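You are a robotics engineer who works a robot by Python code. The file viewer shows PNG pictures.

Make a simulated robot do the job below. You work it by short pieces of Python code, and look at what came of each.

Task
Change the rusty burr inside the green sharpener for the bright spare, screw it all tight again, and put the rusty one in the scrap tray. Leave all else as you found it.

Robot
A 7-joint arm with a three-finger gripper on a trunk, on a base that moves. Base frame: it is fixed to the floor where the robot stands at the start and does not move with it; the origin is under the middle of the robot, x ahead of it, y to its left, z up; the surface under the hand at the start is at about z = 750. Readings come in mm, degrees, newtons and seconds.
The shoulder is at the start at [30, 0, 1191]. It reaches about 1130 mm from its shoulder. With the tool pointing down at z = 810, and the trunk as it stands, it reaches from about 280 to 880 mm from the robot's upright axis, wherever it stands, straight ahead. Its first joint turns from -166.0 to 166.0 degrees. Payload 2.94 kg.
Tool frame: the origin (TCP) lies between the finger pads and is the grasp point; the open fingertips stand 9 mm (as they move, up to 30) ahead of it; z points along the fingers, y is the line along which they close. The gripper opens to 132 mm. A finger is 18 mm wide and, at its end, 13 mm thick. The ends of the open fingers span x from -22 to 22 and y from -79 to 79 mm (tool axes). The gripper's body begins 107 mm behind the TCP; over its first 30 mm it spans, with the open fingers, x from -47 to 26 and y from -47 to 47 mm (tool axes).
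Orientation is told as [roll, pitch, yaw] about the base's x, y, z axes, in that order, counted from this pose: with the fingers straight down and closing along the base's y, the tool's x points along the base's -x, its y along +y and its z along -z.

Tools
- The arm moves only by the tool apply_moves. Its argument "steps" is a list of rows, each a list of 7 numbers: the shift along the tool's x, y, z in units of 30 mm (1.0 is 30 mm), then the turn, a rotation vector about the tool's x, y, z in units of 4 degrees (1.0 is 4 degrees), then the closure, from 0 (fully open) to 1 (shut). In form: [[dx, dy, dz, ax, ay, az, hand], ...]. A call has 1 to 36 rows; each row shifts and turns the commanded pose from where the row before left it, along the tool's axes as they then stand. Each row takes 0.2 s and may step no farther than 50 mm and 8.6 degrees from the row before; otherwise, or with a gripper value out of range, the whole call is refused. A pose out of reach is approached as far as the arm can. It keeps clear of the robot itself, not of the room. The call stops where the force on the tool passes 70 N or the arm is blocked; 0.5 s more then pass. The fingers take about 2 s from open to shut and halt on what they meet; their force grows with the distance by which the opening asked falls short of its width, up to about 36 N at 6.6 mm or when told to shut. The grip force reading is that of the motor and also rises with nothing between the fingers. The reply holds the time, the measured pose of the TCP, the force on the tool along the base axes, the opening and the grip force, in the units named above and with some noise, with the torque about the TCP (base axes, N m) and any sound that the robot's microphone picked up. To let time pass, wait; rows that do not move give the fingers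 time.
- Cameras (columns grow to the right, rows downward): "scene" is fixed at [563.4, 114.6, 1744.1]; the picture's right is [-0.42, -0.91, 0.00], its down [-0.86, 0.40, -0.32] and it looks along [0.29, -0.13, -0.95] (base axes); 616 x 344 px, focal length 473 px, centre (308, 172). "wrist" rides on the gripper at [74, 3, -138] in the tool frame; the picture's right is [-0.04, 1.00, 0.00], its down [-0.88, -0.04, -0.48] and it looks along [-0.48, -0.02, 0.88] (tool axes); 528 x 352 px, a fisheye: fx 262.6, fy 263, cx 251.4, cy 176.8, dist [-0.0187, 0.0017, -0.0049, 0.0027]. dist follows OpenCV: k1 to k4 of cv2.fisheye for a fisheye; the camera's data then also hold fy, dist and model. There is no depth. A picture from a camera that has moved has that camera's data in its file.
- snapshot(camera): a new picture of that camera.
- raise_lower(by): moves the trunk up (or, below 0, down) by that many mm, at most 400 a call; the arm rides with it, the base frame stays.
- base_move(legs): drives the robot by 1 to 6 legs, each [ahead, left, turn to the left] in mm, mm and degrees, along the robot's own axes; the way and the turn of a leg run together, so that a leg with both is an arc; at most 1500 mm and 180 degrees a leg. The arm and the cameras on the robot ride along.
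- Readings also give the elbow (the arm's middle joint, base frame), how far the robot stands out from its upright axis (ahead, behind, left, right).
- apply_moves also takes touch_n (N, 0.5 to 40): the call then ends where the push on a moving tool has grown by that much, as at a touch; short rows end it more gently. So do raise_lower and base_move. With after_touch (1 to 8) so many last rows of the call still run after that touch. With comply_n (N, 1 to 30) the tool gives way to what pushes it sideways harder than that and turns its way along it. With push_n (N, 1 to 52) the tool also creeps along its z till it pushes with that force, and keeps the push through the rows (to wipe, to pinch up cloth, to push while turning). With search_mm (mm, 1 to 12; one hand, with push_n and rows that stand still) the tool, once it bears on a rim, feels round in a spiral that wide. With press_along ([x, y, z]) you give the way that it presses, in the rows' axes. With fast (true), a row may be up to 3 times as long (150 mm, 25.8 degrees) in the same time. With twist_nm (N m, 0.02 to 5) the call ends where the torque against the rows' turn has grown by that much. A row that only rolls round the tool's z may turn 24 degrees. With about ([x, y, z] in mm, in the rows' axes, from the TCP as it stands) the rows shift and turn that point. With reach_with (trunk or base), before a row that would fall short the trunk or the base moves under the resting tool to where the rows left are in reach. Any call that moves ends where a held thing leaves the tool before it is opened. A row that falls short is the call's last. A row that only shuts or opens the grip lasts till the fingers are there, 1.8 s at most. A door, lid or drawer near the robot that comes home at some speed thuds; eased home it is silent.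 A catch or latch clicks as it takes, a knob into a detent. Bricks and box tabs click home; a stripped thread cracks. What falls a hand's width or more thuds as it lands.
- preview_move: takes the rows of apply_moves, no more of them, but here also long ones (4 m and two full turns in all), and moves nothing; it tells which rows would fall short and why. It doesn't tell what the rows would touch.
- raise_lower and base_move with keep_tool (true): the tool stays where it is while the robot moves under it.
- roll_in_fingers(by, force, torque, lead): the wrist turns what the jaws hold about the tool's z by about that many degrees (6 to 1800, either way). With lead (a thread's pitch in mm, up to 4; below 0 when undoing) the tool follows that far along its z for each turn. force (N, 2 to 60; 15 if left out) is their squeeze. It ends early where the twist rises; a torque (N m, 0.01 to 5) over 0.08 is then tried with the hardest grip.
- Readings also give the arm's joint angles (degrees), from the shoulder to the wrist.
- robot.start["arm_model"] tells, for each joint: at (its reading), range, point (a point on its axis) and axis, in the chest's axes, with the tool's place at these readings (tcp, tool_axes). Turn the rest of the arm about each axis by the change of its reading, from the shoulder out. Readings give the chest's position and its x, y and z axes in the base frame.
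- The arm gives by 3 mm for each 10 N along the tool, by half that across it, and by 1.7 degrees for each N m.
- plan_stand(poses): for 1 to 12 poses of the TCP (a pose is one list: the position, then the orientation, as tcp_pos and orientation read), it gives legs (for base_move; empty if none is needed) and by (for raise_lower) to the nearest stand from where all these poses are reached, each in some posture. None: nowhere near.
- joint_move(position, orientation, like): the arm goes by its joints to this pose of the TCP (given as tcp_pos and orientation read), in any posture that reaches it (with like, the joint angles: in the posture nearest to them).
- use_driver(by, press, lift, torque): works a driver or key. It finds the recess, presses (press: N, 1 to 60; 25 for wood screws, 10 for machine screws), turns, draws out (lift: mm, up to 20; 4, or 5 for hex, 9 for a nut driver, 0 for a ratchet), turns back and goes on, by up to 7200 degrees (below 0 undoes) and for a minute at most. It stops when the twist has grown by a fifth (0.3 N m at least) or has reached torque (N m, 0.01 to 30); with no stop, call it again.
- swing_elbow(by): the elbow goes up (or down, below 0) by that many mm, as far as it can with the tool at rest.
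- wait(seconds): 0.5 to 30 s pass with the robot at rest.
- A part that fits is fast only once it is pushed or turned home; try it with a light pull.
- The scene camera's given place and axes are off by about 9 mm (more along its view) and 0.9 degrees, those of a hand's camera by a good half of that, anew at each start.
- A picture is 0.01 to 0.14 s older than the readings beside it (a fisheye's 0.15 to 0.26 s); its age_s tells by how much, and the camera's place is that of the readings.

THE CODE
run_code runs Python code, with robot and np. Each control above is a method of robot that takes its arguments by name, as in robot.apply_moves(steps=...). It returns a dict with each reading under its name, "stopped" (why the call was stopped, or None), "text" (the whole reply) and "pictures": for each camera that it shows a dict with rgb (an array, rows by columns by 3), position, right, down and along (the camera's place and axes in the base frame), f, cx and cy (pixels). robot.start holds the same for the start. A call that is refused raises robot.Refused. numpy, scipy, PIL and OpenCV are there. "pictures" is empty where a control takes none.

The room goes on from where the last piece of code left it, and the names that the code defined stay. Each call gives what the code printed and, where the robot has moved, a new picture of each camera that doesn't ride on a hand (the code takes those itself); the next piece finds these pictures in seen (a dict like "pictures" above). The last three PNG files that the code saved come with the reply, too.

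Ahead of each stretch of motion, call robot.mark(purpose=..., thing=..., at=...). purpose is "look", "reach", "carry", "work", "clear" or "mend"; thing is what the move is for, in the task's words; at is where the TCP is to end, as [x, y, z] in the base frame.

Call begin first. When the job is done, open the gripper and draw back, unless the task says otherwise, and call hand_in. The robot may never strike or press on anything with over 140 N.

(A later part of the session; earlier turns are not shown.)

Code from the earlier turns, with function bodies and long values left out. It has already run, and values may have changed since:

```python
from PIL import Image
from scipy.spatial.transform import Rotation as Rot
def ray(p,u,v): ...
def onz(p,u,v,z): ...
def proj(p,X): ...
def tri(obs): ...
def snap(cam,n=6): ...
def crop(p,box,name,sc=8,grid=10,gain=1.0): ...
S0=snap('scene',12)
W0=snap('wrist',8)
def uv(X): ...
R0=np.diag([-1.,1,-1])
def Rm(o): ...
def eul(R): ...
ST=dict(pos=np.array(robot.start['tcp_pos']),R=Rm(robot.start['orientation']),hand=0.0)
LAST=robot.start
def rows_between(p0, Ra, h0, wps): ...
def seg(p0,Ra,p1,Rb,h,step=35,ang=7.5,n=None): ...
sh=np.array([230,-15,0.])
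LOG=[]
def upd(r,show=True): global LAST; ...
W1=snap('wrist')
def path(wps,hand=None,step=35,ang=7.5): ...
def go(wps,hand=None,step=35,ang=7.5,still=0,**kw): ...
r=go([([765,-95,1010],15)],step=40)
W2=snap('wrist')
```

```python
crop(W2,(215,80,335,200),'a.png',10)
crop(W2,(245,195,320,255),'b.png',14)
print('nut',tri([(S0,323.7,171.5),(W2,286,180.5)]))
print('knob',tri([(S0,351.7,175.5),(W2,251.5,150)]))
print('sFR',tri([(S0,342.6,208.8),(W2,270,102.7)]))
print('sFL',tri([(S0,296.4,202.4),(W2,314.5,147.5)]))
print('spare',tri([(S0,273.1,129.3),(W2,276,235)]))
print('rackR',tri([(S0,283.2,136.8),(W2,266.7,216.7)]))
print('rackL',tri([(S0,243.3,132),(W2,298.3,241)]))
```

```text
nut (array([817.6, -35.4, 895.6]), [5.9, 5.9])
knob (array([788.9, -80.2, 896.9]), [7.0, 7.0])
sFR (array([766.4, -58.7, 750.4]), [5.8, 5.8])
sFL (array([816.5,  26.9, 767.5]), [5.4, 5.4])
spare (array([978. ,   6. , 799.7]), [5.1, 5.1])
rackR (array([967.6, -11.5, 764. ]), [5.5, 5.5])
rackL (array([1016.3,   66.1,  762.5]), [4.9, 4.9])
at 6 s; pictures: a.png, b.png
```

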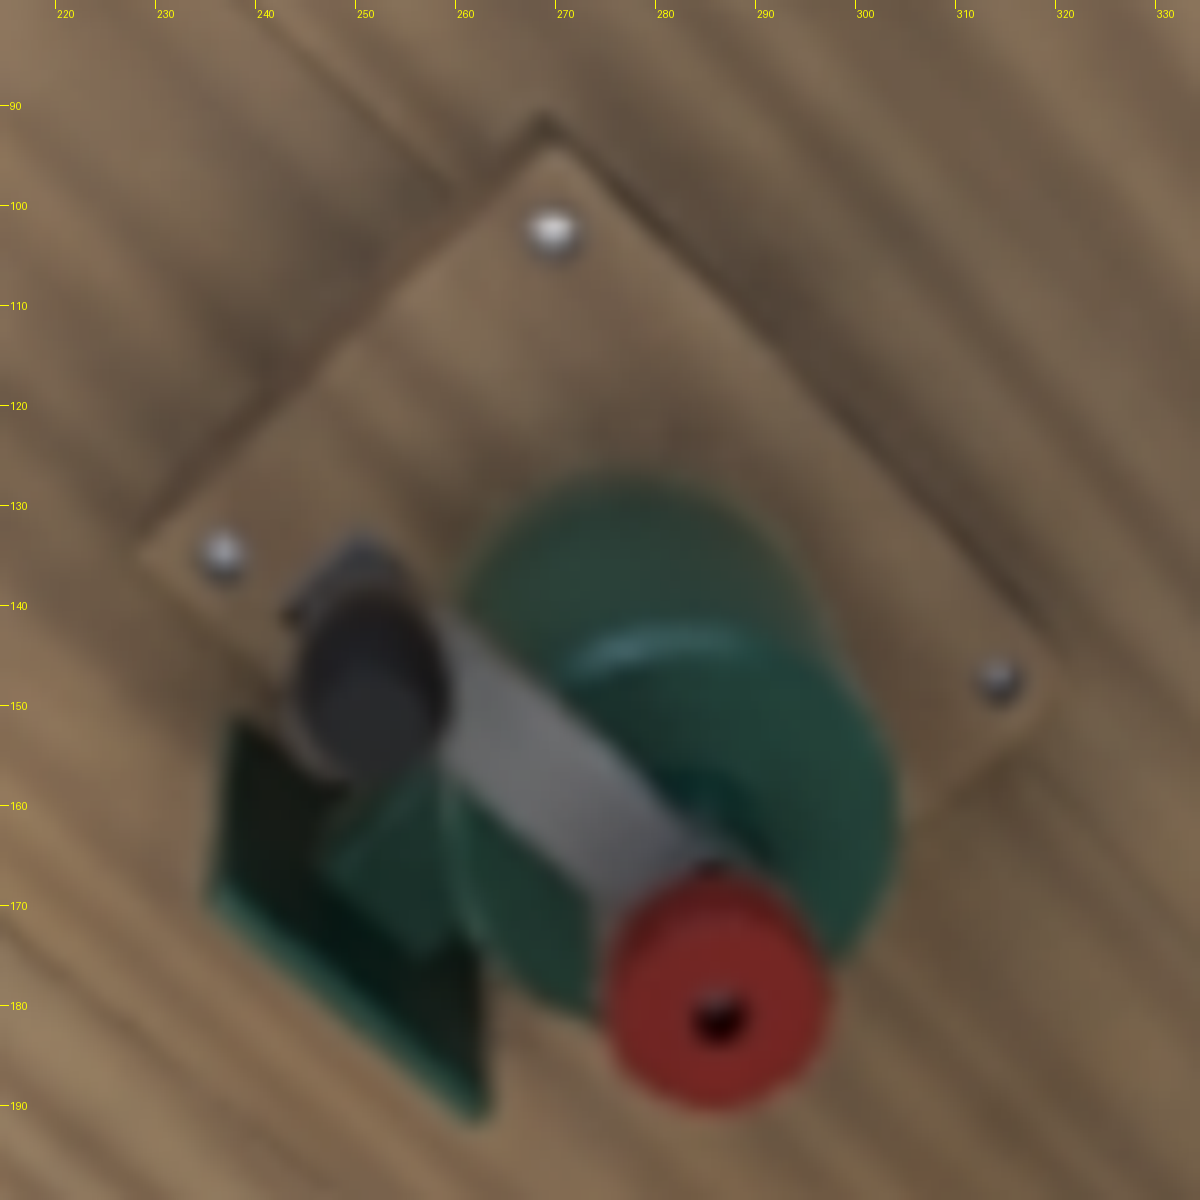

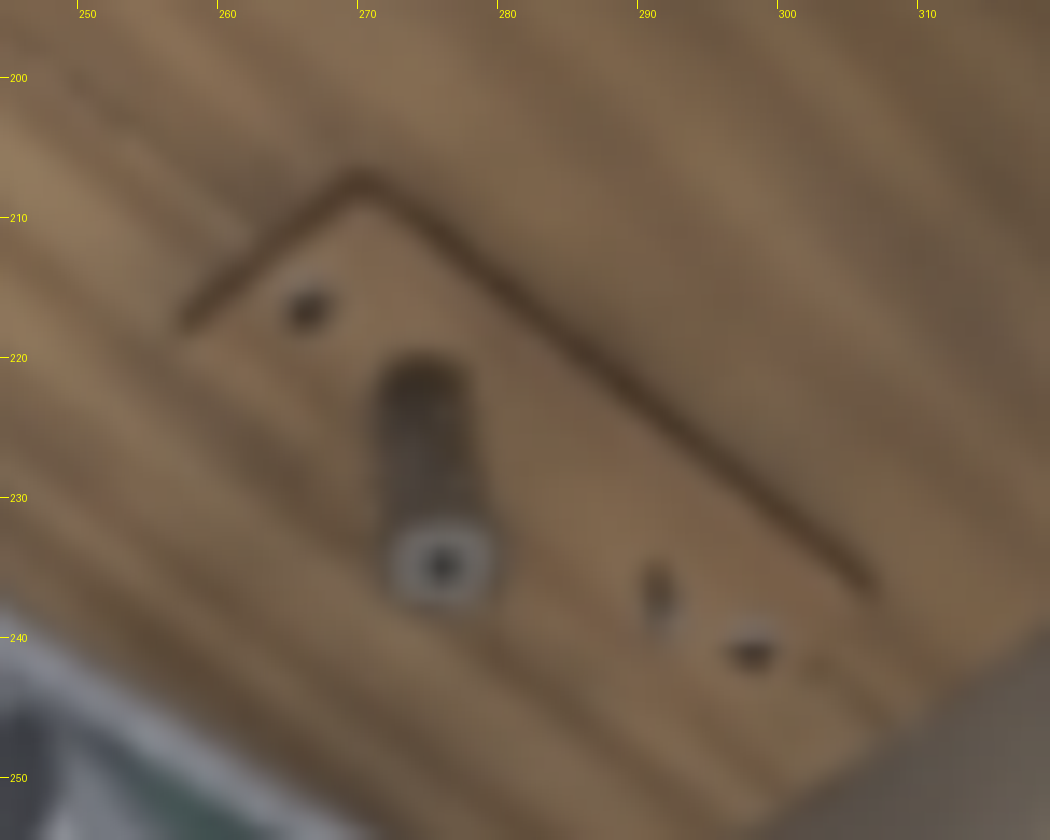

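```python
robot.mark(purpose='reach',thing='red nut of the green sharpener',at=[816,-38,955])
r=go([([816,-38,955],57.4)],hand=0.66,ang=5.5)
W3=snap('wrist'); crop(W3,(0,0,528,352),'w.png',3,20)
crop(W3,(180,40,330,190),'a.png',8)
```

```text
time: 7.7 | tcp_pos: [812.8, -38.6, 955.3] | orientation: [0.1, 0.6, 57.7] | contact_force: [0.2, 0.0, 0.3] | ft_torque: [-0.02, 0.0, 0.0] | gripper_width: 45.2 | grip_force: 0.1 | joint angles: [2.2, 19.2, 26.4, 96.7, -0.7, 37.8, -59.6] | joints allow a turn about the tool's z of: [230.0, -110.0]
at 8 s; pictures: scene, w.png, a.png
```

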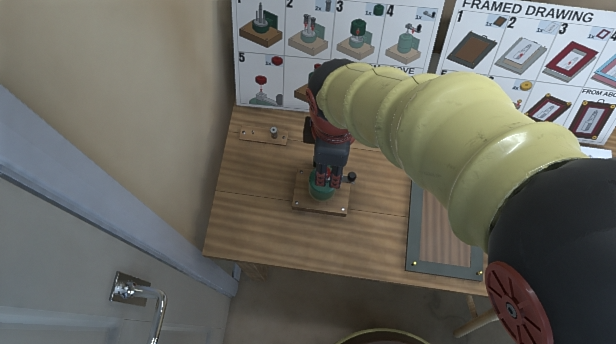

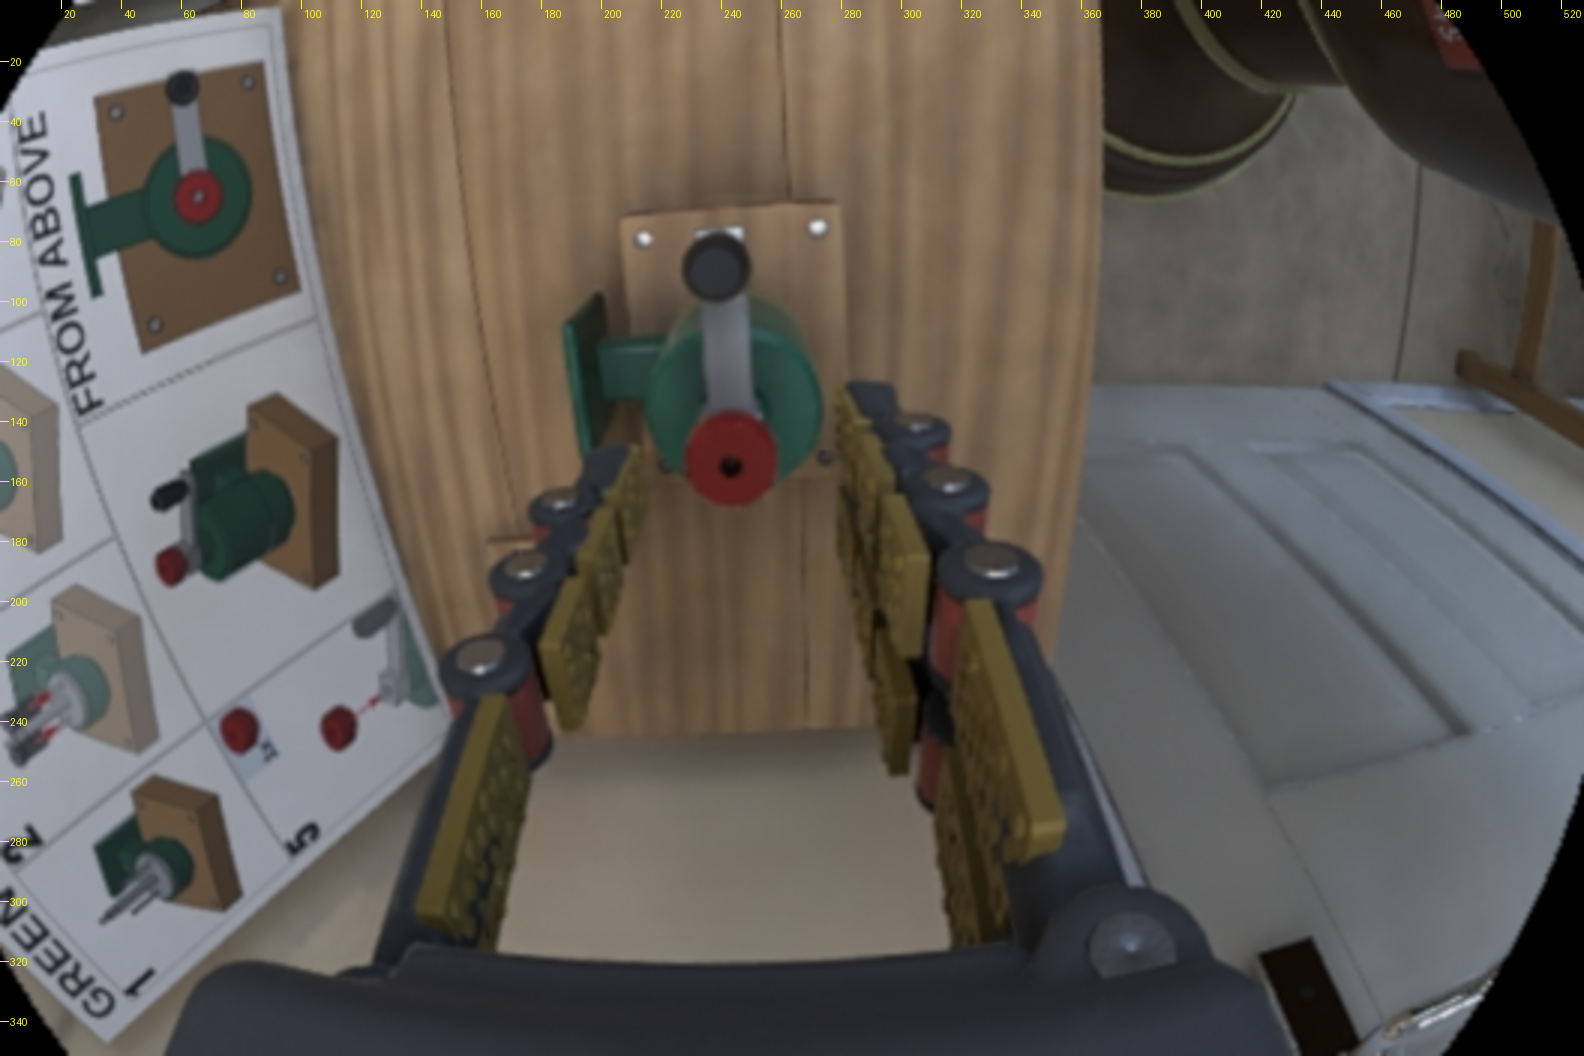

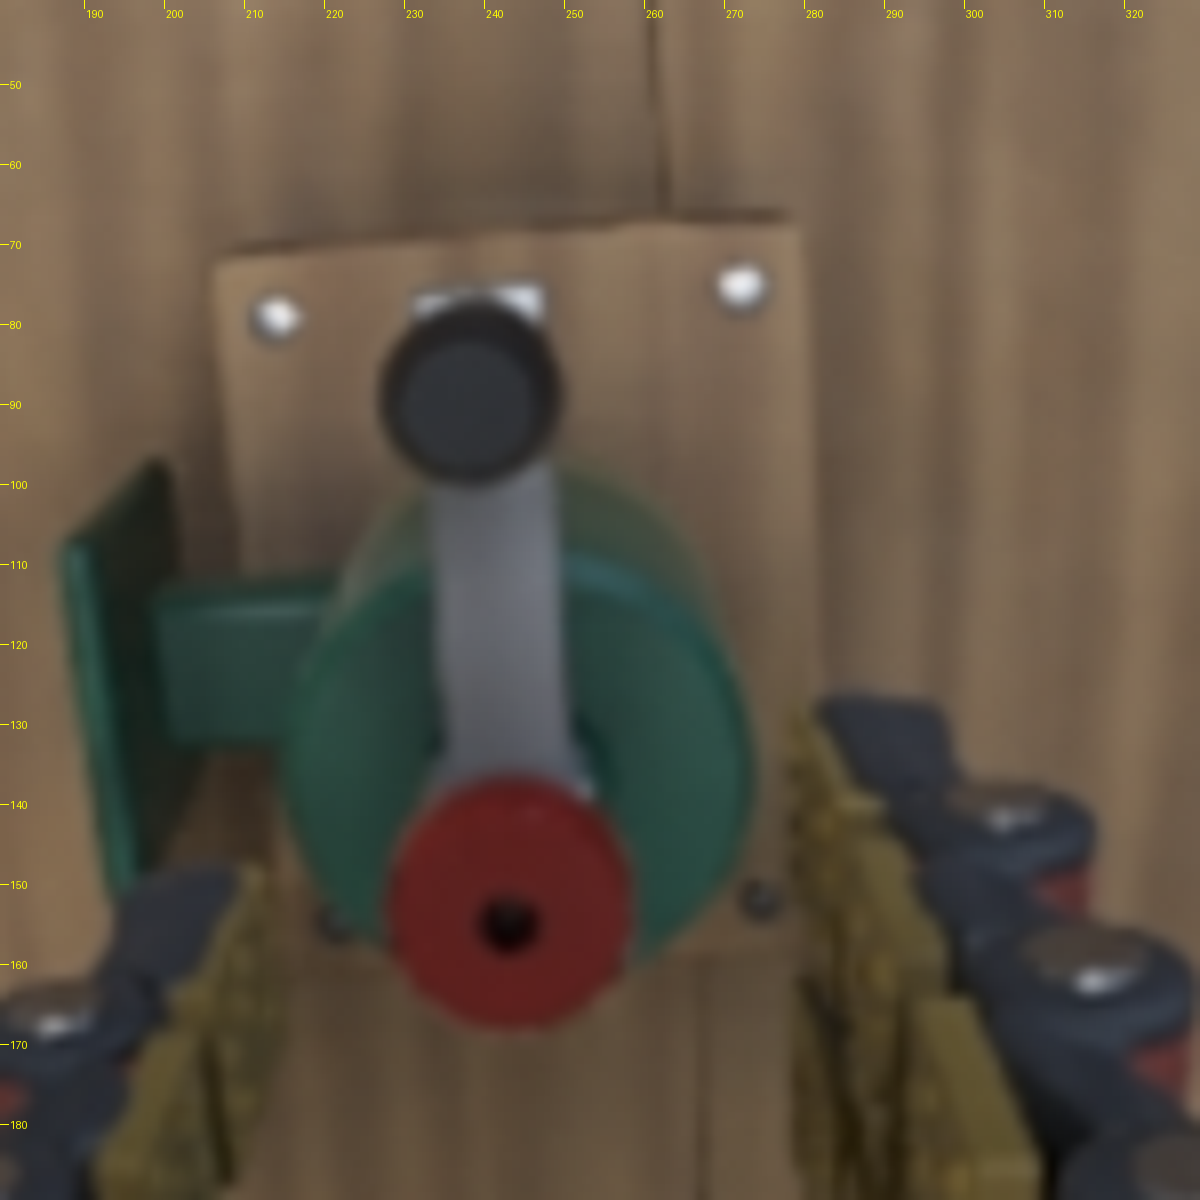

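```python
np.set_printoptions(precision=2,suppress=True,linewidth=160)
ps=[robot.snapshot(camera='wrist')['pictures']['wrist'] for _ in range(8)]
for x in ps[:5]: print(x['position'],x['along']*100,x['right']*100)
def tile(items,name,half=12,sc=10,cols=5):
    from PIL import ImageDraw
    W=2*half*sc; rows=(len(items)+cols-1)//cols
    out=Image.new('RGB',(W*cols,W*rows))
    for i,(lab,p,u,v) in enumerate(items):
        x0,y0=int(round(u))-half,int(round(v))-half
        im=crop(p,(x0,y0,x0+2*half,y0+2*half),None,sc,5,1.3); d=ImageDraw.Draw(im)
        X,Y=(u-x0+.5)*sc,(v-y0+.5)*sc; d.line([(X-5,Y),(X+5,Y)],fill=(0,255,0)); d.line([(X,Y-5),(X,Y+5)],fill=(0,255,0)); d.text((40,W-14),lab,fill=(255,255,255))
        out.paste(im,((i%cols)*W,(i//cols)*W))
    out.save(name)
VIEW=dict(S0=S0,W0=W0,W1=W1,W2=W2,W3=W3)
OBS={
'sFR':dict(S0=(342.6,208.8),W2=(269.8,102.9),W3=(272.1,75.3)),
'sFL':dict(S0=(296.4,202.3),W2=(314.4,147.4),W3=(274.6,152.0)),
'sBR':dict(W2=(236.9,134.9),W3=(214.0,79.3)),
'sBL':dict(S0=(301,171.5),W3=(222.0,154.6)),
'nut':dict(S0=(323.7,171.4),W2=(286.2,180.7),W3=(243.0,154.6)),
'knob':dict(S0=(351.8,175.0),W2=(251.3,151.6),W3=(237.8,89.9)),
'spare':dict(S0=(273.1,129.3),W2=(276.1,234.8)),
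'rackR':dict(S0=(283.2,136.8),W2=(266.7,216.5)),
'rackL':dict(S0=(243.3,132),W2=(298.2,240.7)),
'y1':dict(S0=(439.5,143.5),W1=(291.2,197.7),W2=(102,107.3)),
'y2':dict(S0=(457,145.7),W1=(273.8,189.3),W2=(86,93.3),W0=(280.7,274.5)),
'y3':dict(S0=(474.7,148),W1=(255.6,180.6),W2=(71.3,80),W0=(266.3,269.5)),
'y4':dict(S0=(492.5,150.3),W1=(236.3,171.5),W2=(57.7,67.3)),
'pc':dict(S0=(381.3,98),W1=(326.3,257.3),W3=(66,65.3)),
'pFL':dict(S0=(358.4,108.3),W2=(168,199.7),W3=(93.2,92)),
'pBL':dict(S0=(362.2,82.5),W2=(149.7,231),W3=(51.5,108)),
'pBR':dict(S0=(405.4,86.4),W1=(306.3,266),W3=(38.3,37)),
'pFR':dict(S0=(400,112.2),W3=(82.5,27.3)),
}
items=[(k+' '+n,VIEW[n],*xy) for k,o in OBS.items() for n,xy in o.items()]
tile(items[:24],'a.png',cols=6); tile(items[24:],'b.png',cols=6)
```

```text
[ 771.3  -99.  1094.6] [ 26.73  38.27 -88.43] [-82.08  57.13  -0.08]
[ 771.3  -99.  1094.6] [ 26.73  38.27 -88.43] [-82.08  57.13  -0.08]
[ 771.3  -99.  1094.6] [ 26.73  38.27 -88.43] [-82.08  57.13  -0.08]
[ 771.3  -99.  1094.6] [ 26.73  38.27 -88.43] [-82.08  57.13  -0.08]
[ 771.3  -99.  1094.6] [ 26.73  38.27 -88.43] [-82.08  57.13  -0.08]
at 8 s; pictures: a.png, b.png
```

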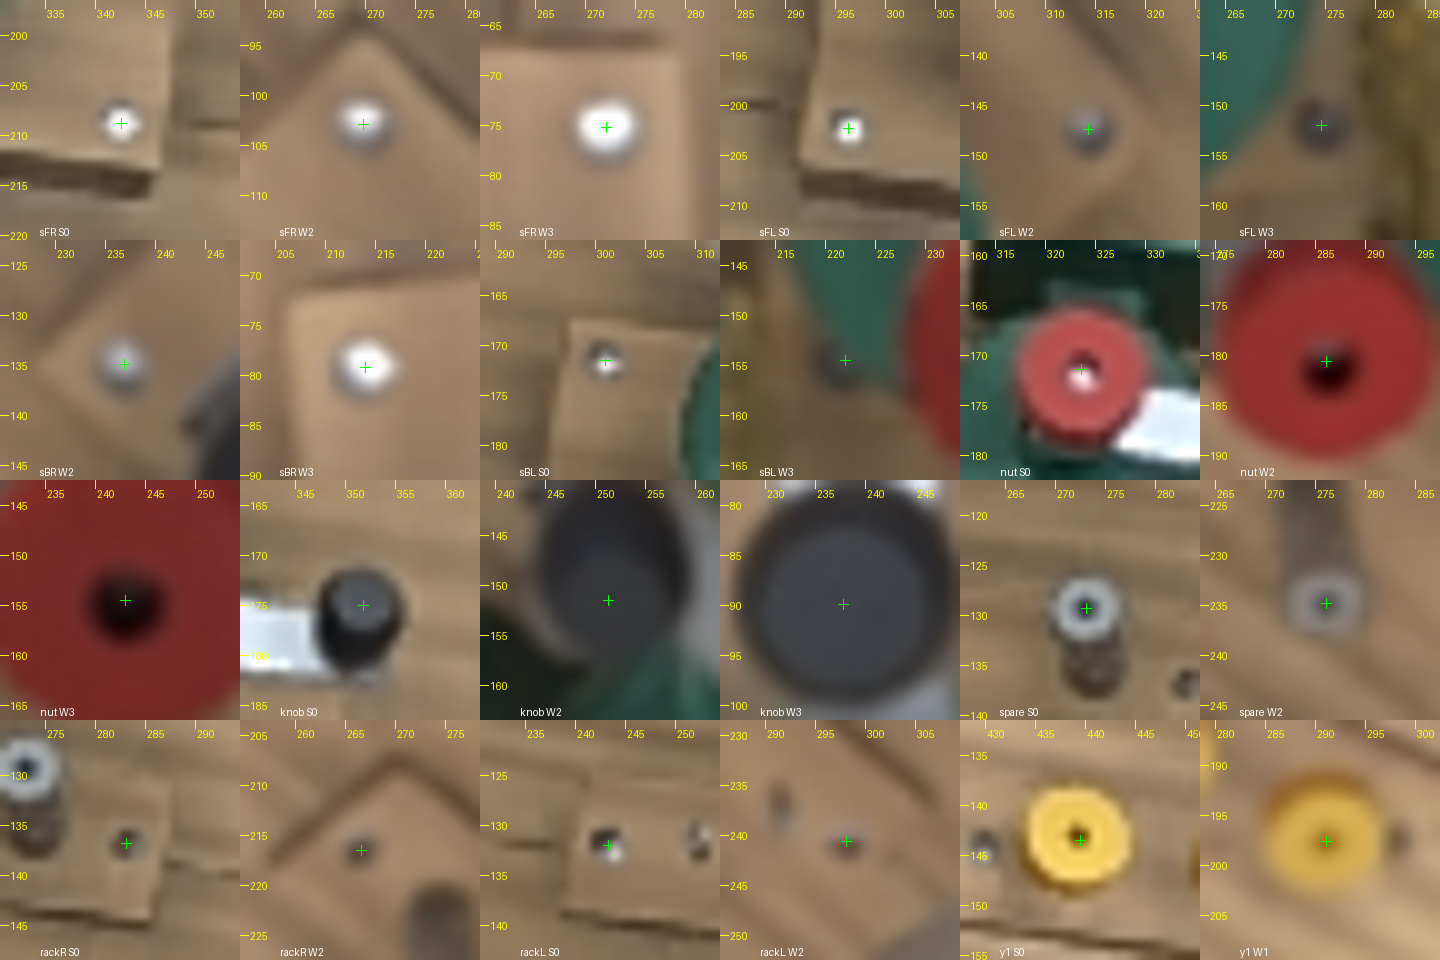

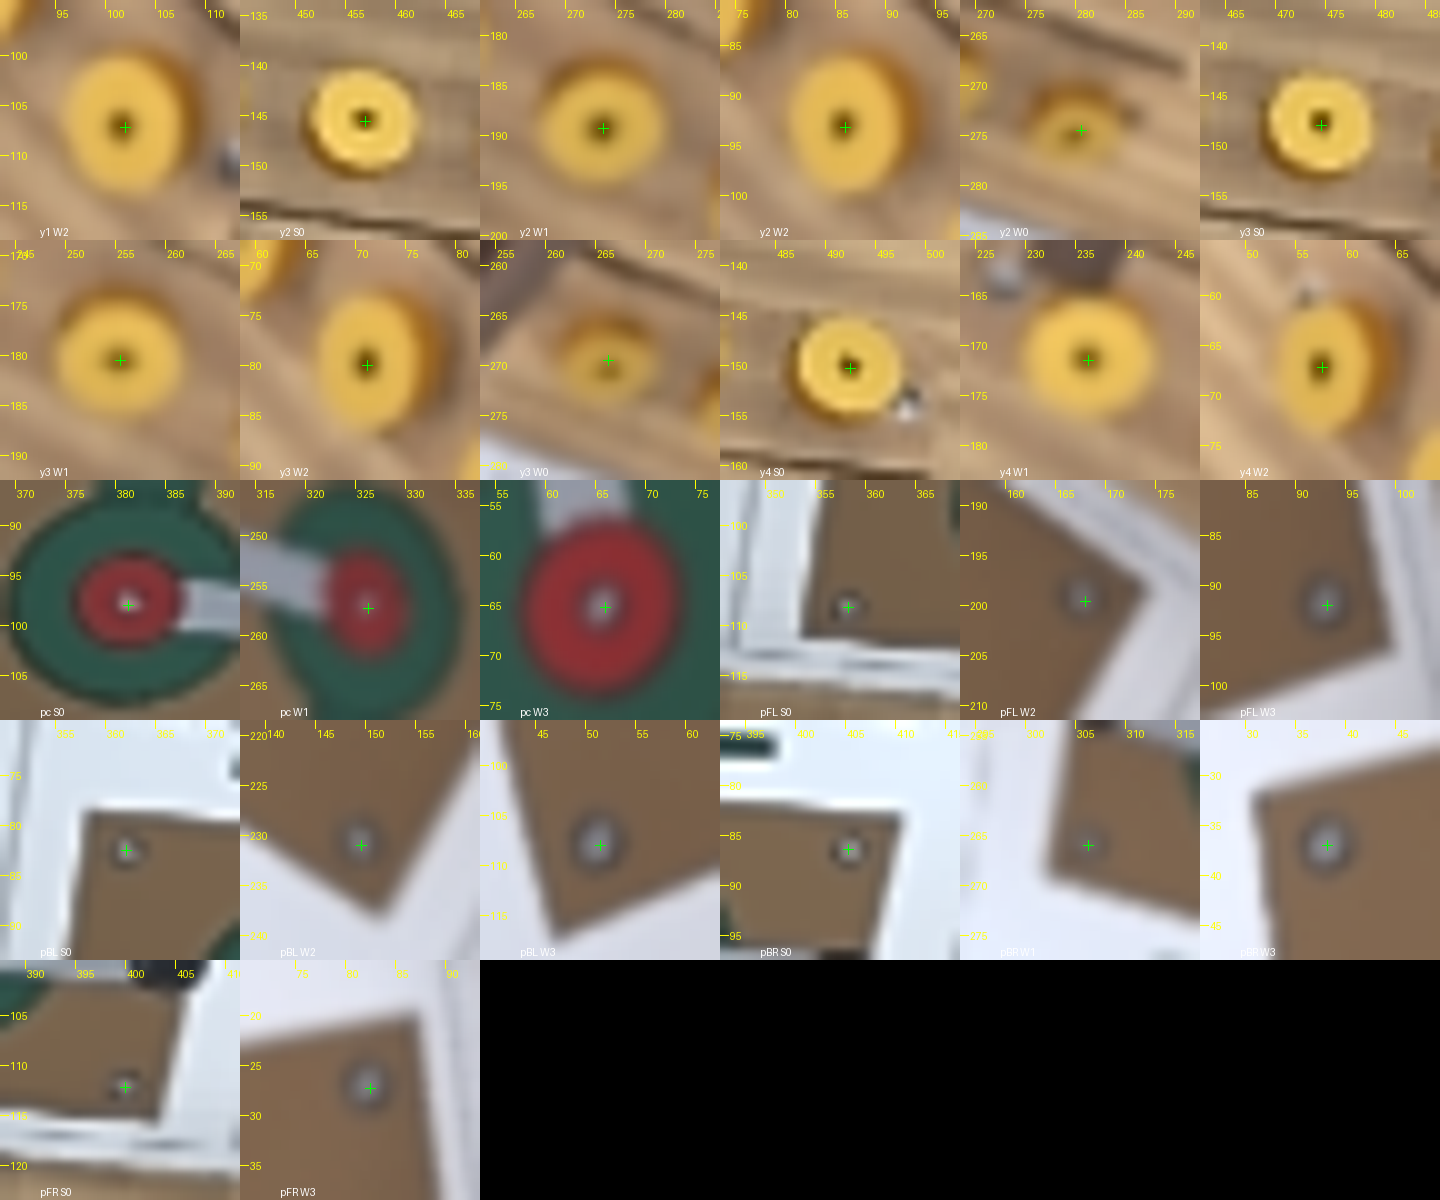

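```python
def camR(p):
    M=np.c_[p['right'],p['down'],p['along']]; u,_,vt=np.linalg.svd(M); return u@vt
RD=dict(W0=robot.start,W1=LOG[0],W2=LOG[1],W3=LOG[2])
ms=[];mr=[]
for n,r in RD.items():
    R=Rm(r['orientation']);p=VIEW[n]
    t=R.T@(p['position']-np.array(r['tcp_pos']));M=R.T@camR(p); ms.append(t);mr.append(M)
    print(n,t,np.degrees(Rot.from_matrix(M).as_rotvec()),M.T.ravel()*100)
```

```text
W0 [  74.08    3.74 -138.04] [-21.96 -22.96  90.42] [ -4.39  99.9    0.02 -87.81  -3.85 -47.7  -47.65  -2.11  87.89]
W1 [  75.23    2.74 -137.41] [-22.12 -22.78  90.38] [ -4.23  99.91  -0.32 -87.82  -3.87 -47.68 -47.64  -1.73  87.9 ]
W2 [  74.02    5.18 -136.17] [-21.86 -22.94  90.36] [ -4.3   99.91   0.13 -87.88  -3.72 -47.58 -47.53  -2.16  87.95]
W3 [  74.68    3.05 -138.52] [-21.82 -23.    90.42] [ -4.43  99.9    0.21 -87.86  -3.8  -47.61 -47.56  -2.29  87.94]
at 8 s; pictures: none, as the robot has not moved
```

```python
from scipy.optimize import least_squares
MT=np.array([74.3,3.2,-137.9]); MR=Rot.from_matrix(np.array(mr)).mean().as_matrix()
def toolpose(p):
    R=camR(p)@MR.T; return np.array(p['position'])-R@MT,R
def corr(p,c,e=None):
    q=dict(p);C=camR(p);pos=np.array(p['position'],float)+C@c[:3];C=C@Rot.from_rotvec(np.radians(c[3:6])).as_matrix()
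    if e is not None: pos=pos+e[:3];C=Rot.from_rotvec(np.radians(e[3:])).as_matrix()@C
    q['position']=pos;q['right'],q['down'],q['along']=C.T;return q
CAL=dict(w=np.zeros(6),s=np.zeros(6));PTS={}
def BA(extra=None,sp=0.3,sr=0.04,verbose=True):
    names=[k for k in OBS if len(OBS[k])>1]; wv=sorted({n for k in names for n in OBS[k] if n[0]=='W'})
    X0=[PTS[k] if k in PTS else tri([(VIEW[n],*xy) for n,xy in OBS[k].items()])[0] for k in names]
    x0=np.r_[CAL['w'],CAL['s'],np.zeros(6*len(wv)),np.ravel(X0)]
    byv={}
    for i,k in enumerate(names):
        for n,xy in OBS[k].items(): byv.setdefault(n,[]).append((i,*xy))
    def f(x,rep=False):
        E=x[12:12+6*len(wv)].reshape(-1,6);P=x[12+6*len(wv):].reshape(-1,3);res=[]
        for n,l in byv.items():
            l=np.array(l);c=corr(VIEW[n],x[:6],E[wv.index(n)]) if n[0]=='W' else corr(VIEW[n],x[6:12])
            d=proj(c,P[l[:,0].astype(int)])-l[:,1:];res+=list(d.ravel()/0.3)
            if rep: print(n,'rms',np.sqrt((d**2).mean()).round(2),[(names[int(i)],dd.round(1)) for i,dd in zip(l[:,0],d) if np.abs(dd).max()>0.7])
        res+=list(x[:3]/3.5)+list(x[3:6]/0.4)+list(x[6:9]/8)+list(x[9:12]/0.7)+list((E/np.array([sp]*3+[sr]*3)).ravel())
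        D=dict(zip(names,P))
        for g in(('sFR','sFL','sBR','sBL'),('y1','y2','y3','y4'),('rackR','rackL')):
            res+=[(D[a][2]-D[g[0]][2])/0.2 for a in g[1:]]
        if extra: res+=list(extra(x,D))
        return np.array(res)
    s=least_squares(f,x0,loss='soft_l1',f_scale=2);x=s.x;sd=np.sqrt(np.diag(np.linalg.inv(s.jac.T@s.jac)))
    CAL['w'],CAL['s']=x[:6],x[6:12];o=12+6*len(wv)
    if verbose: f(x,True)
    print('w',x[:6],sd[:6]);print('s',x[6:12],sd[6:12])
    for i,k in enumerate(names):
        PTS[k]=x[o+3*i:o+3*i+3]
        if verbose: print(k,PTS[k],sd[o+3*i:o+3*i+3],uv(PTS[k]))
    if verbose: print(dict(zip(wv,x[12:o].reshape(-1,6))))
BA()
```

```text
S0 rms 0.16 []
W2 rms 0.12 []
W3 rms 0.11 []
W1 rms 0.29 []
W0 rms 0.89 [('y2', array([-1.4, -0.3])), ('y3', array([-1. , -0.2]))]
w [10.   -2.25 -2.35  0.27 -1.33  2.07] [1.57 2.03 3.2  0.13 0.24 0.16]
s [-5.84 -3.49  9.87  0.38  0.66  0.88] [3.66 4.01 5.43 0.23 0.23 0.18]
sFR [760.71 -59.18 787.65] [0.93 1.06 4.83] [672.75 359.99 787.65]
sFL [814.49  20.93 787.65] [1.19 1.11 4.83] [674.89 456.46 787.65]
sBR [816.65 -96.66 787.63] [1.21 1.32 4.83] [740.06 358.56 787.63]
sBL [870.42 -16.78 787.65] [1.57 1.21 4.83] [742.33 454.82 787.65]
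nut [814.59 -37.84 908.15] [1.3  1.02 4.38] [706.64 407.   908.15]
knob [785.76 -80.31 914.12] [1.2  1.12 4.54] [705.23 355.69 914.12]
spare [980.12  -2.12 800.62] [2.54 1.5  5.06] [826.85 526.27 800.62]
rackR [969.74 -19.55 764.25] [2.49 1.53 5.29] [827.49 505.99 764.25]
rackL [1019.12   55.75  764.25] [2.93 1.71 5.29] [828.52 596.04 764.25]
y1 [ 798.83 -314.56  791.03] [1.46 1.94 4.  ] [842.45 165.38 791.03]
y2 [ 777.91 -345.75  791.06] [1.51 2.01 4.  ] [841.63 127.84 791.06]
y3 [ 756.87 -377.22  791.07] [1.56 2.1  4.  ] [840.86  89.99 791.07]
y4 [ 735.62 -409.28  791.04] [1.62 2.21 4.01] [840.23  51.53 791.04]
pc [ 939.18 -243.57  817.1 ] [1.72 2.09 4.2 ] [922.44 300.81 817.1 ]
pFL [ 951.49 -197.35  785.46] [2.66 2.28 5.48] [907.91 346.38 785.46]
pBL [ 979.87 -214.25  841.48] [2.45 2.24 4.63] [940.93 347.43 841.48]
pBR [ 929.47 -292.08  844.49] [1.7  2.25 4.08] [940.4  254.71 844.49]
pFR [ 901.23 -274.6   789.51] [2.63 3.35 6.35] [907.19 254.22 789.51]
{'W0': array([-0.15, -0.68, -0.18, -0.08,  0.05, -0.11]), 'W1': array([ 0.02, 15.76,  0.08,  0.44, -0.01,  0.05]), 'W2': array([ 0.24, -0.14,  0.25, -0.04, -0.04, -0.  ]), 'W3': array([-0.11, -0.02, -0.14,  0.01,  0.01,  0.02])}
at 8 s; pictures: none, as the robot has not moved
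```

```python
for k in OBS: OBS[k].pop('W0',None)
for k,o in OBS.items():
    l=[(VIEW[n],*xy) for n,xy in o.items() if n[0]=='W']
    if len(l)>1: print(k,[n for n in o if n[0]=='W'],tri(l))
CAL=dict(w=np.zeros(6),s=np.zeros(6));PTS={}
BA()
```

```text
sFR ['W2', 'W3'] (array([769.02, -59.74, 768.9 ]), [1.3, 1.3])
sFL ['W2', 'W3'] (array([822.38,  27.58, 767.93]), [1.6, 1.6])
sBR ['W2', 'W3'] (array([831.87, -96.63, 759.71]), [1.2, 1.2])
nut ['W2', 'W3'] (array([825.33, -34.91, 893.86]), [1.7, 1.7])
knob ['W2', 'W3'] (array([797.21, -81.27, 897.94]), [1.5, 1.5])
y1 ['W1', 'W2'] (array([ 820.28, -328.94,  764.91]), [2.3, 2.3])
y2 ['W1', 'W2'] (array([ 799.09, -363.24,  765.41]), [2.4, 2.4])
y3 ['W1', 'W2'] (array([ 778.02, -397.16,  766.03]), [2.2, 2.2])
y4 ['W1', 'W2'] (array([ 756.82, -431.55,  766.44]), [1.9, 1.9])
pc ['W1', 'W3'] (array([ 966.06, -246.22,  794.69]), [2.6, 2.6])
pFL ['W2', 'W3'] (array([ 989.32, -201.98,  746.82]), [0.2, 0.2])
pBL ['W2', 'W3'] (array([1025.81, -221.39,  804.41]), [0.2, 0.2])
pBR ['W1', 'W3'] (array([ 956.86, -297.89,  824.41]), [3.1, 3.1])
S0 rms 0.15 []
W2 rms 0.12 []
W3 rms 0.1 []
W1 rms 0.09 []
w [ 2.32 -4.13 -0.29 -0.32  0.09  0.48] [1.47 2.05 3.06 0.15 0.2  0.15]
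s [-2.44 -0.62 -8.82  0.5   0.04 -0.91] [3.53 3.9  4.9  0.22 0.22 0.16]
sFR [765.01 -58.69 775.16] [0.97 0.99 4.62] [676.1  362.72 775.16]
sFL [817.77  26.24 775.16] [1.22 1.07 4.62] [674.8  462.7  775.16]
sBR [824.   -95.34 775.14] [1.26 1.23 4.62] [745.55 363.63 775.14]
sBL [876.9  -10.77 775.16] [1.6  1.16 4.62] [744.55 463.38 775.16]
nut [821.1  -34.94 895.54] [1.3  0.99 4.28] [710.56 412.95 895.54]
knob [792.57 -80.69 900.24] [1.18 1.08 4.47] [711.17 359.04 900.24]
spare [988.89   8.06 790.3 ] [2.43 1.44 4.72] [828.75 539.58 790.3 ]
rackR [978.06 -10.17 754.24] [2.33 1.45 4.85] [829.45 518.38 754.24]
rackL [1026.61   69.15  754.25] [2.73 1.65 4.85] [827.61 611.37 754.25]
y1 [ 816.87 -325.63  765.6 ] [1.46 1.53 3.67] [863.62 165.78 765.6 ]
y2 [ 795.8  -359.58  765.6 ] [1.49 1.54 3.67] [864.15 125.82 765.6 ]
y3 [ 774.71 -393.33  765.61] [1.53 1.56 3.67] [864.57  86.03 765.61]
y4 [ 753.46 -427.44  765.6 ] [1.58 1.58 3.67] [865.05  45.85 765.6 ]
pc [ 958.81 -245.03  798.87] [1.52 1.75 3.8 ] [939.77 310.15 798.87]
pFL [ 966.83 -194.2   771.92] [2.63 2.05 5.25] [919.14 357.29 771.92]
pBL [ 997.41 -211.55  828.55] [2.44 2.06 4.46] [954.25 359.15 828.55]
pBR [ 950.4  -296.31  827.14] [1.5  1.79 3.71] [960.31 262.42 827.14]
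pFR [ 920.83 -279.23  768.3 ] [2.97 3.37 6.78] [926.2  260.87 768.3 ]
{'W1': array([ 0.03,  0.03,  0.02,  0.  , -0.01,  0.  ]), 'W2': array([-0.04, -0.  ,  0.05, -0.  ,  0.  , -0.02]), 'W3': array([ 0.  , -0.03, -0.09,  0.  , -0.  ,  0.01])}
at 8 s; pictures: none, as the robot has not moved
```

```python
def C(p): return corr(p,CAL['w'] if p.get('model')=='fisheye' else CAL['s'])
def toolcam(p):
    q=dict(p);q['position']=MT.copy();q['right'],q['down'],q['along']=MR.T;return C(q)
def onplane(p,u,v,ax,val):
    o,d=ray(p,u,v);return o+d*(val-o[ax])/d[ax]
T=toolcam(W3)
print('thumb tip',onplane(T,212.5,147.5,0,9),'finger tip',onplane(T,278,127.5,0,22))
print('open: thumb',onplane(T,146,165,0,9),'finger',onplane(T,350,137.5,0,22))
print('tool pose',toolpose(W3)[0],eul(toolpose(W3)[1]))
def circ(c,r,z,n=72):
    a=np.linspace(0,2*np.pi,n+1);return np.c_[c[0]+r*np.cos(a),c[1]+r*np.sin(a),np.full(n+1,z)]
def over(p,box,name,curves,sc=10,gain=1.4,grid=10,cam=None):
    from PIL import ImageDraw
    im=crop(p,box,None,sc,grid,gain);d=ImageDraw.Draw(im);cols=[(0,255,0),(0,255,255),(255,255,0),(255,0,255),(255,255,255),(255,128,0)]
    for i,c in enumerate(curves):
        q=(proj(cam or C(p),c)-np.array(box[:2])+.5)*sc
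        for x,y in q: d.ellipse([x-1,y-1,x+1,y+1],fill=cols[i%6])
    if name: im.save(name)
    return im
N=PTS['nut'];K=PTS['knob']
cur=[circ(N,12.5,895.5),circ(N,12.5,886.5),circ(N,27,858),circ(N,27,775),circ(K,6,900),circ(K,8,876)]
over(W2,(225,110,325,200),'a.png',cur,12);over(W3,(195,65,295,175),'b.png',cur,10);over(S0,(295,150,365,210),'c.png',cur,16,1.2)
```

```text
thumb tip [  9.   -24.5   35.26] finger tip [22.   21.83 33.39]
open: thumb [  9.  -67.4  12.6] finger [22.   65.36 10.8 ]
tool pose [812.99 -39.24 955.9 ] [-0.01  0.62 57.65]
at 8 s; pictures: a.png, b.png, c.png
```

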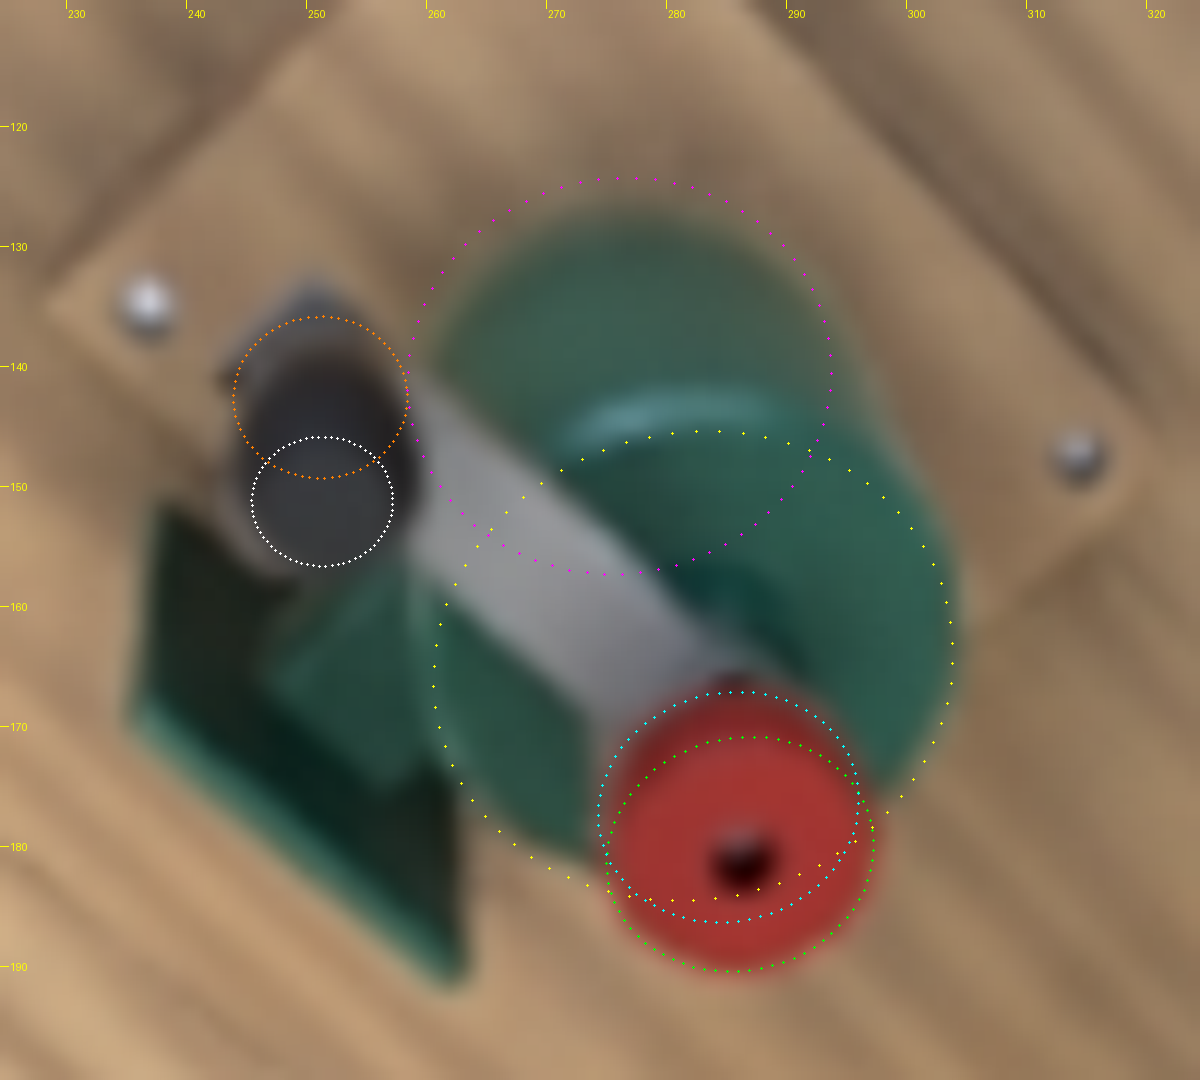

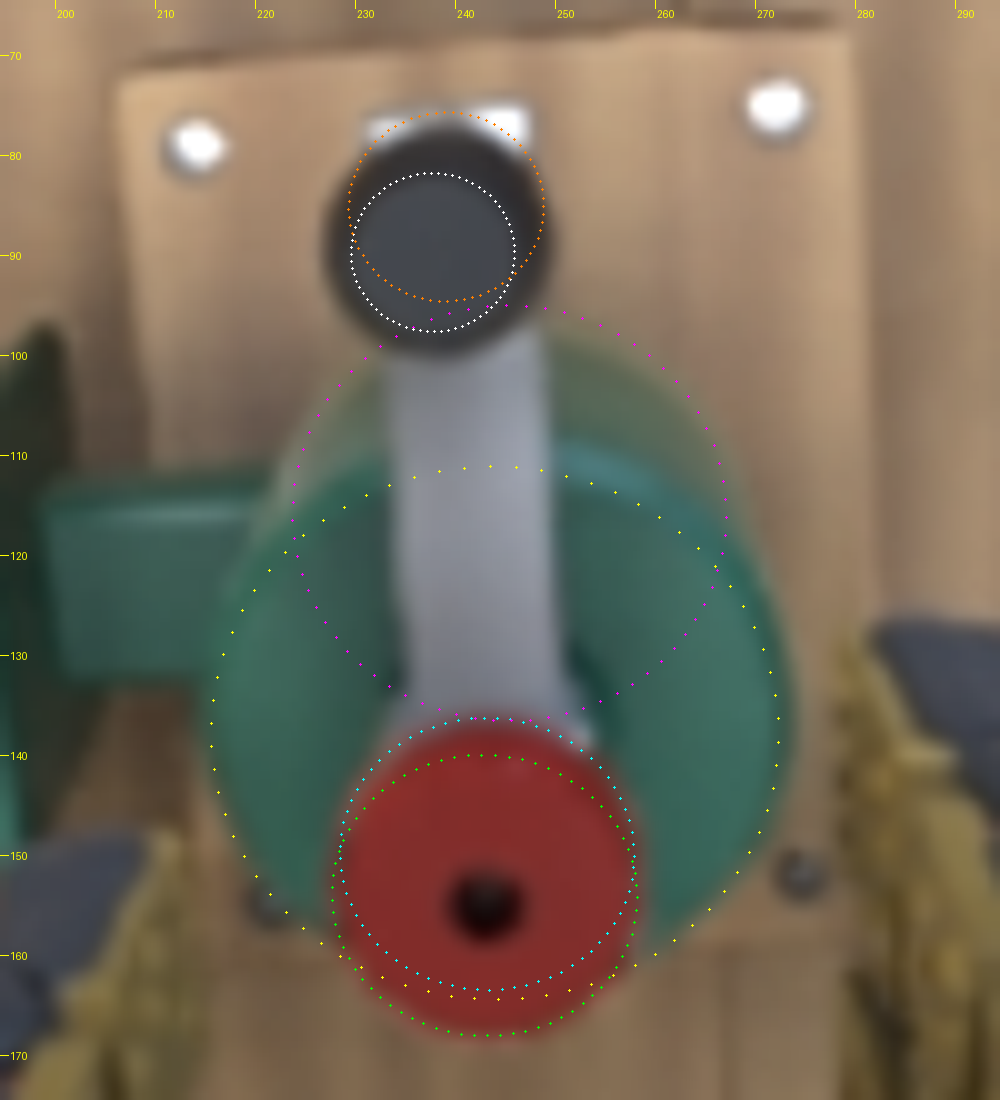

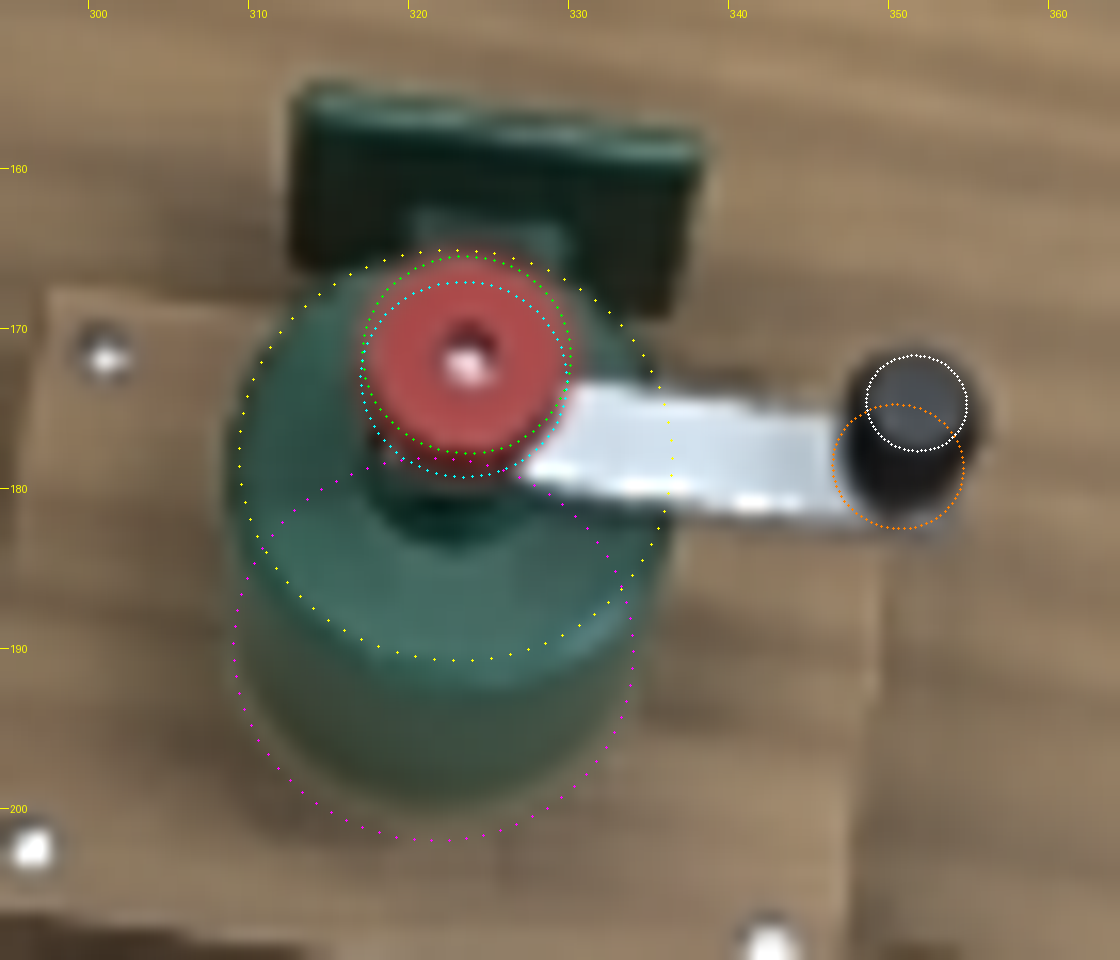

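```python
FT=[((9,-66.1,9),(146,165)),((22,66.1,9),(350,137.5))]
def extra(x,D):
    q=dict(W3);q['position']=MT.copy();q['right'],q['down'],q['along']=MR.T;c=corr(q,x[:6]);res=[]
    for X,xy in FT: res+=list((proj(c,X)[0]-xy)/1.2)
    a,b=onplane(c,212.5,147.5,0,9),onplane(c,278,127.5,0,22)
    res+=[(a[1]+b[1])/2/0.5,(a[2]-29.5)/3,(b[2]-29.5)/3]
    return res
BA(extra,verbose=False);print({k:PTS[k] for k in('nut','knob','sFR','rackR','spare')})
def sync(show=True):
    p=robot.snapshot(camera='wrist')['pictures']['wrist'];ST['pos'],ST['R']=toolpose(p)
    if show: print('   pose',ST['pos'],eul(ST['R']))
    return p
sync()
N=PTS['nut'];YAW=58.0
tg=[N[0],N[1],N[2]+22]
robot.mark(purpose='reach',thing='red nut of the green sharpener',at=[float(x) for x in tg])
r=go([(tg,YAW)],hand=0.70,step=10,still=1,touch_n=6);sync()
W4=snap('wrist');VIEW['W4']=W4
crop(W4,(170,50,320,220),'a.png',7,gain=1.3)
print({k:proj(C(W4),PTS[k]) for k in('nut','knob','sFR','sBR','sFL','sBL','pc','pFL','pBL','pBR','pFR')})
```

```text
w [ 3.33 -2.69 -1.84 -0.3   0.08  0.41] [0.73 0.62 1.23 0.13 0.18 0.13]
s [-2.46 -0.75 -9.15  0.5   0.03 -1.  ] [3.5  3.66 3.98 0.22 0.22 0.13]
{'nut': array([820.39, -34.31, 898.75]), 'knob': array([792.01, -79.87, 903.69]), 'sFR': array([764.68, -58.04, 778.6 ]), 'rackR': array([977.1 ,  -9.43, 757.3 ]), 'spare': array([987.82,   8.77, 793.33])}
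   pose [812.99 -39.24 955.9 ] [-0.01  0.62 57.65]
time: 9.8 | tcp_pos: [822.4, -34.5, 920.5] | orientation: [-0.2, -0.3, 57.7] | contact_force: [0.3, -0.7, 1.3] | ft_torque: [0.03, -0.02, 0.0] | gripper_width: 39.6 | grip_force: 0.0 | joint angles: [2.0, 22.3, 27.9, 95.1, 0.4, 33.9, -60.2] | joints allow a turn about the tool's z of: [230.0, -110.0]
   pose [820.87 -33.5  919.72] [-0.16 -0.31 57.67]
{'nut': array([[246.03, 162.74]]), 'knob': array([[240.05,  84.12]]), 'sFR': array([[278.3 ,  68.52]]), 'sBR': array([[212.4 ,  72.68]]), 'sFL': array([[280.4 , 154.54]]), 'sBL': array([[221.22, 157.57]]), 'pc': array([[49.38, 60.11]]), 'pFL': array([[79.41, 88.85]]), 'pBL': array([[ 33.37, 107.61]]), 'pBR': array([[19.39, 30.25]]), 'pFR': array([[68.07, 18.26]])}
at 10 s; pictures: scene, a.png
```

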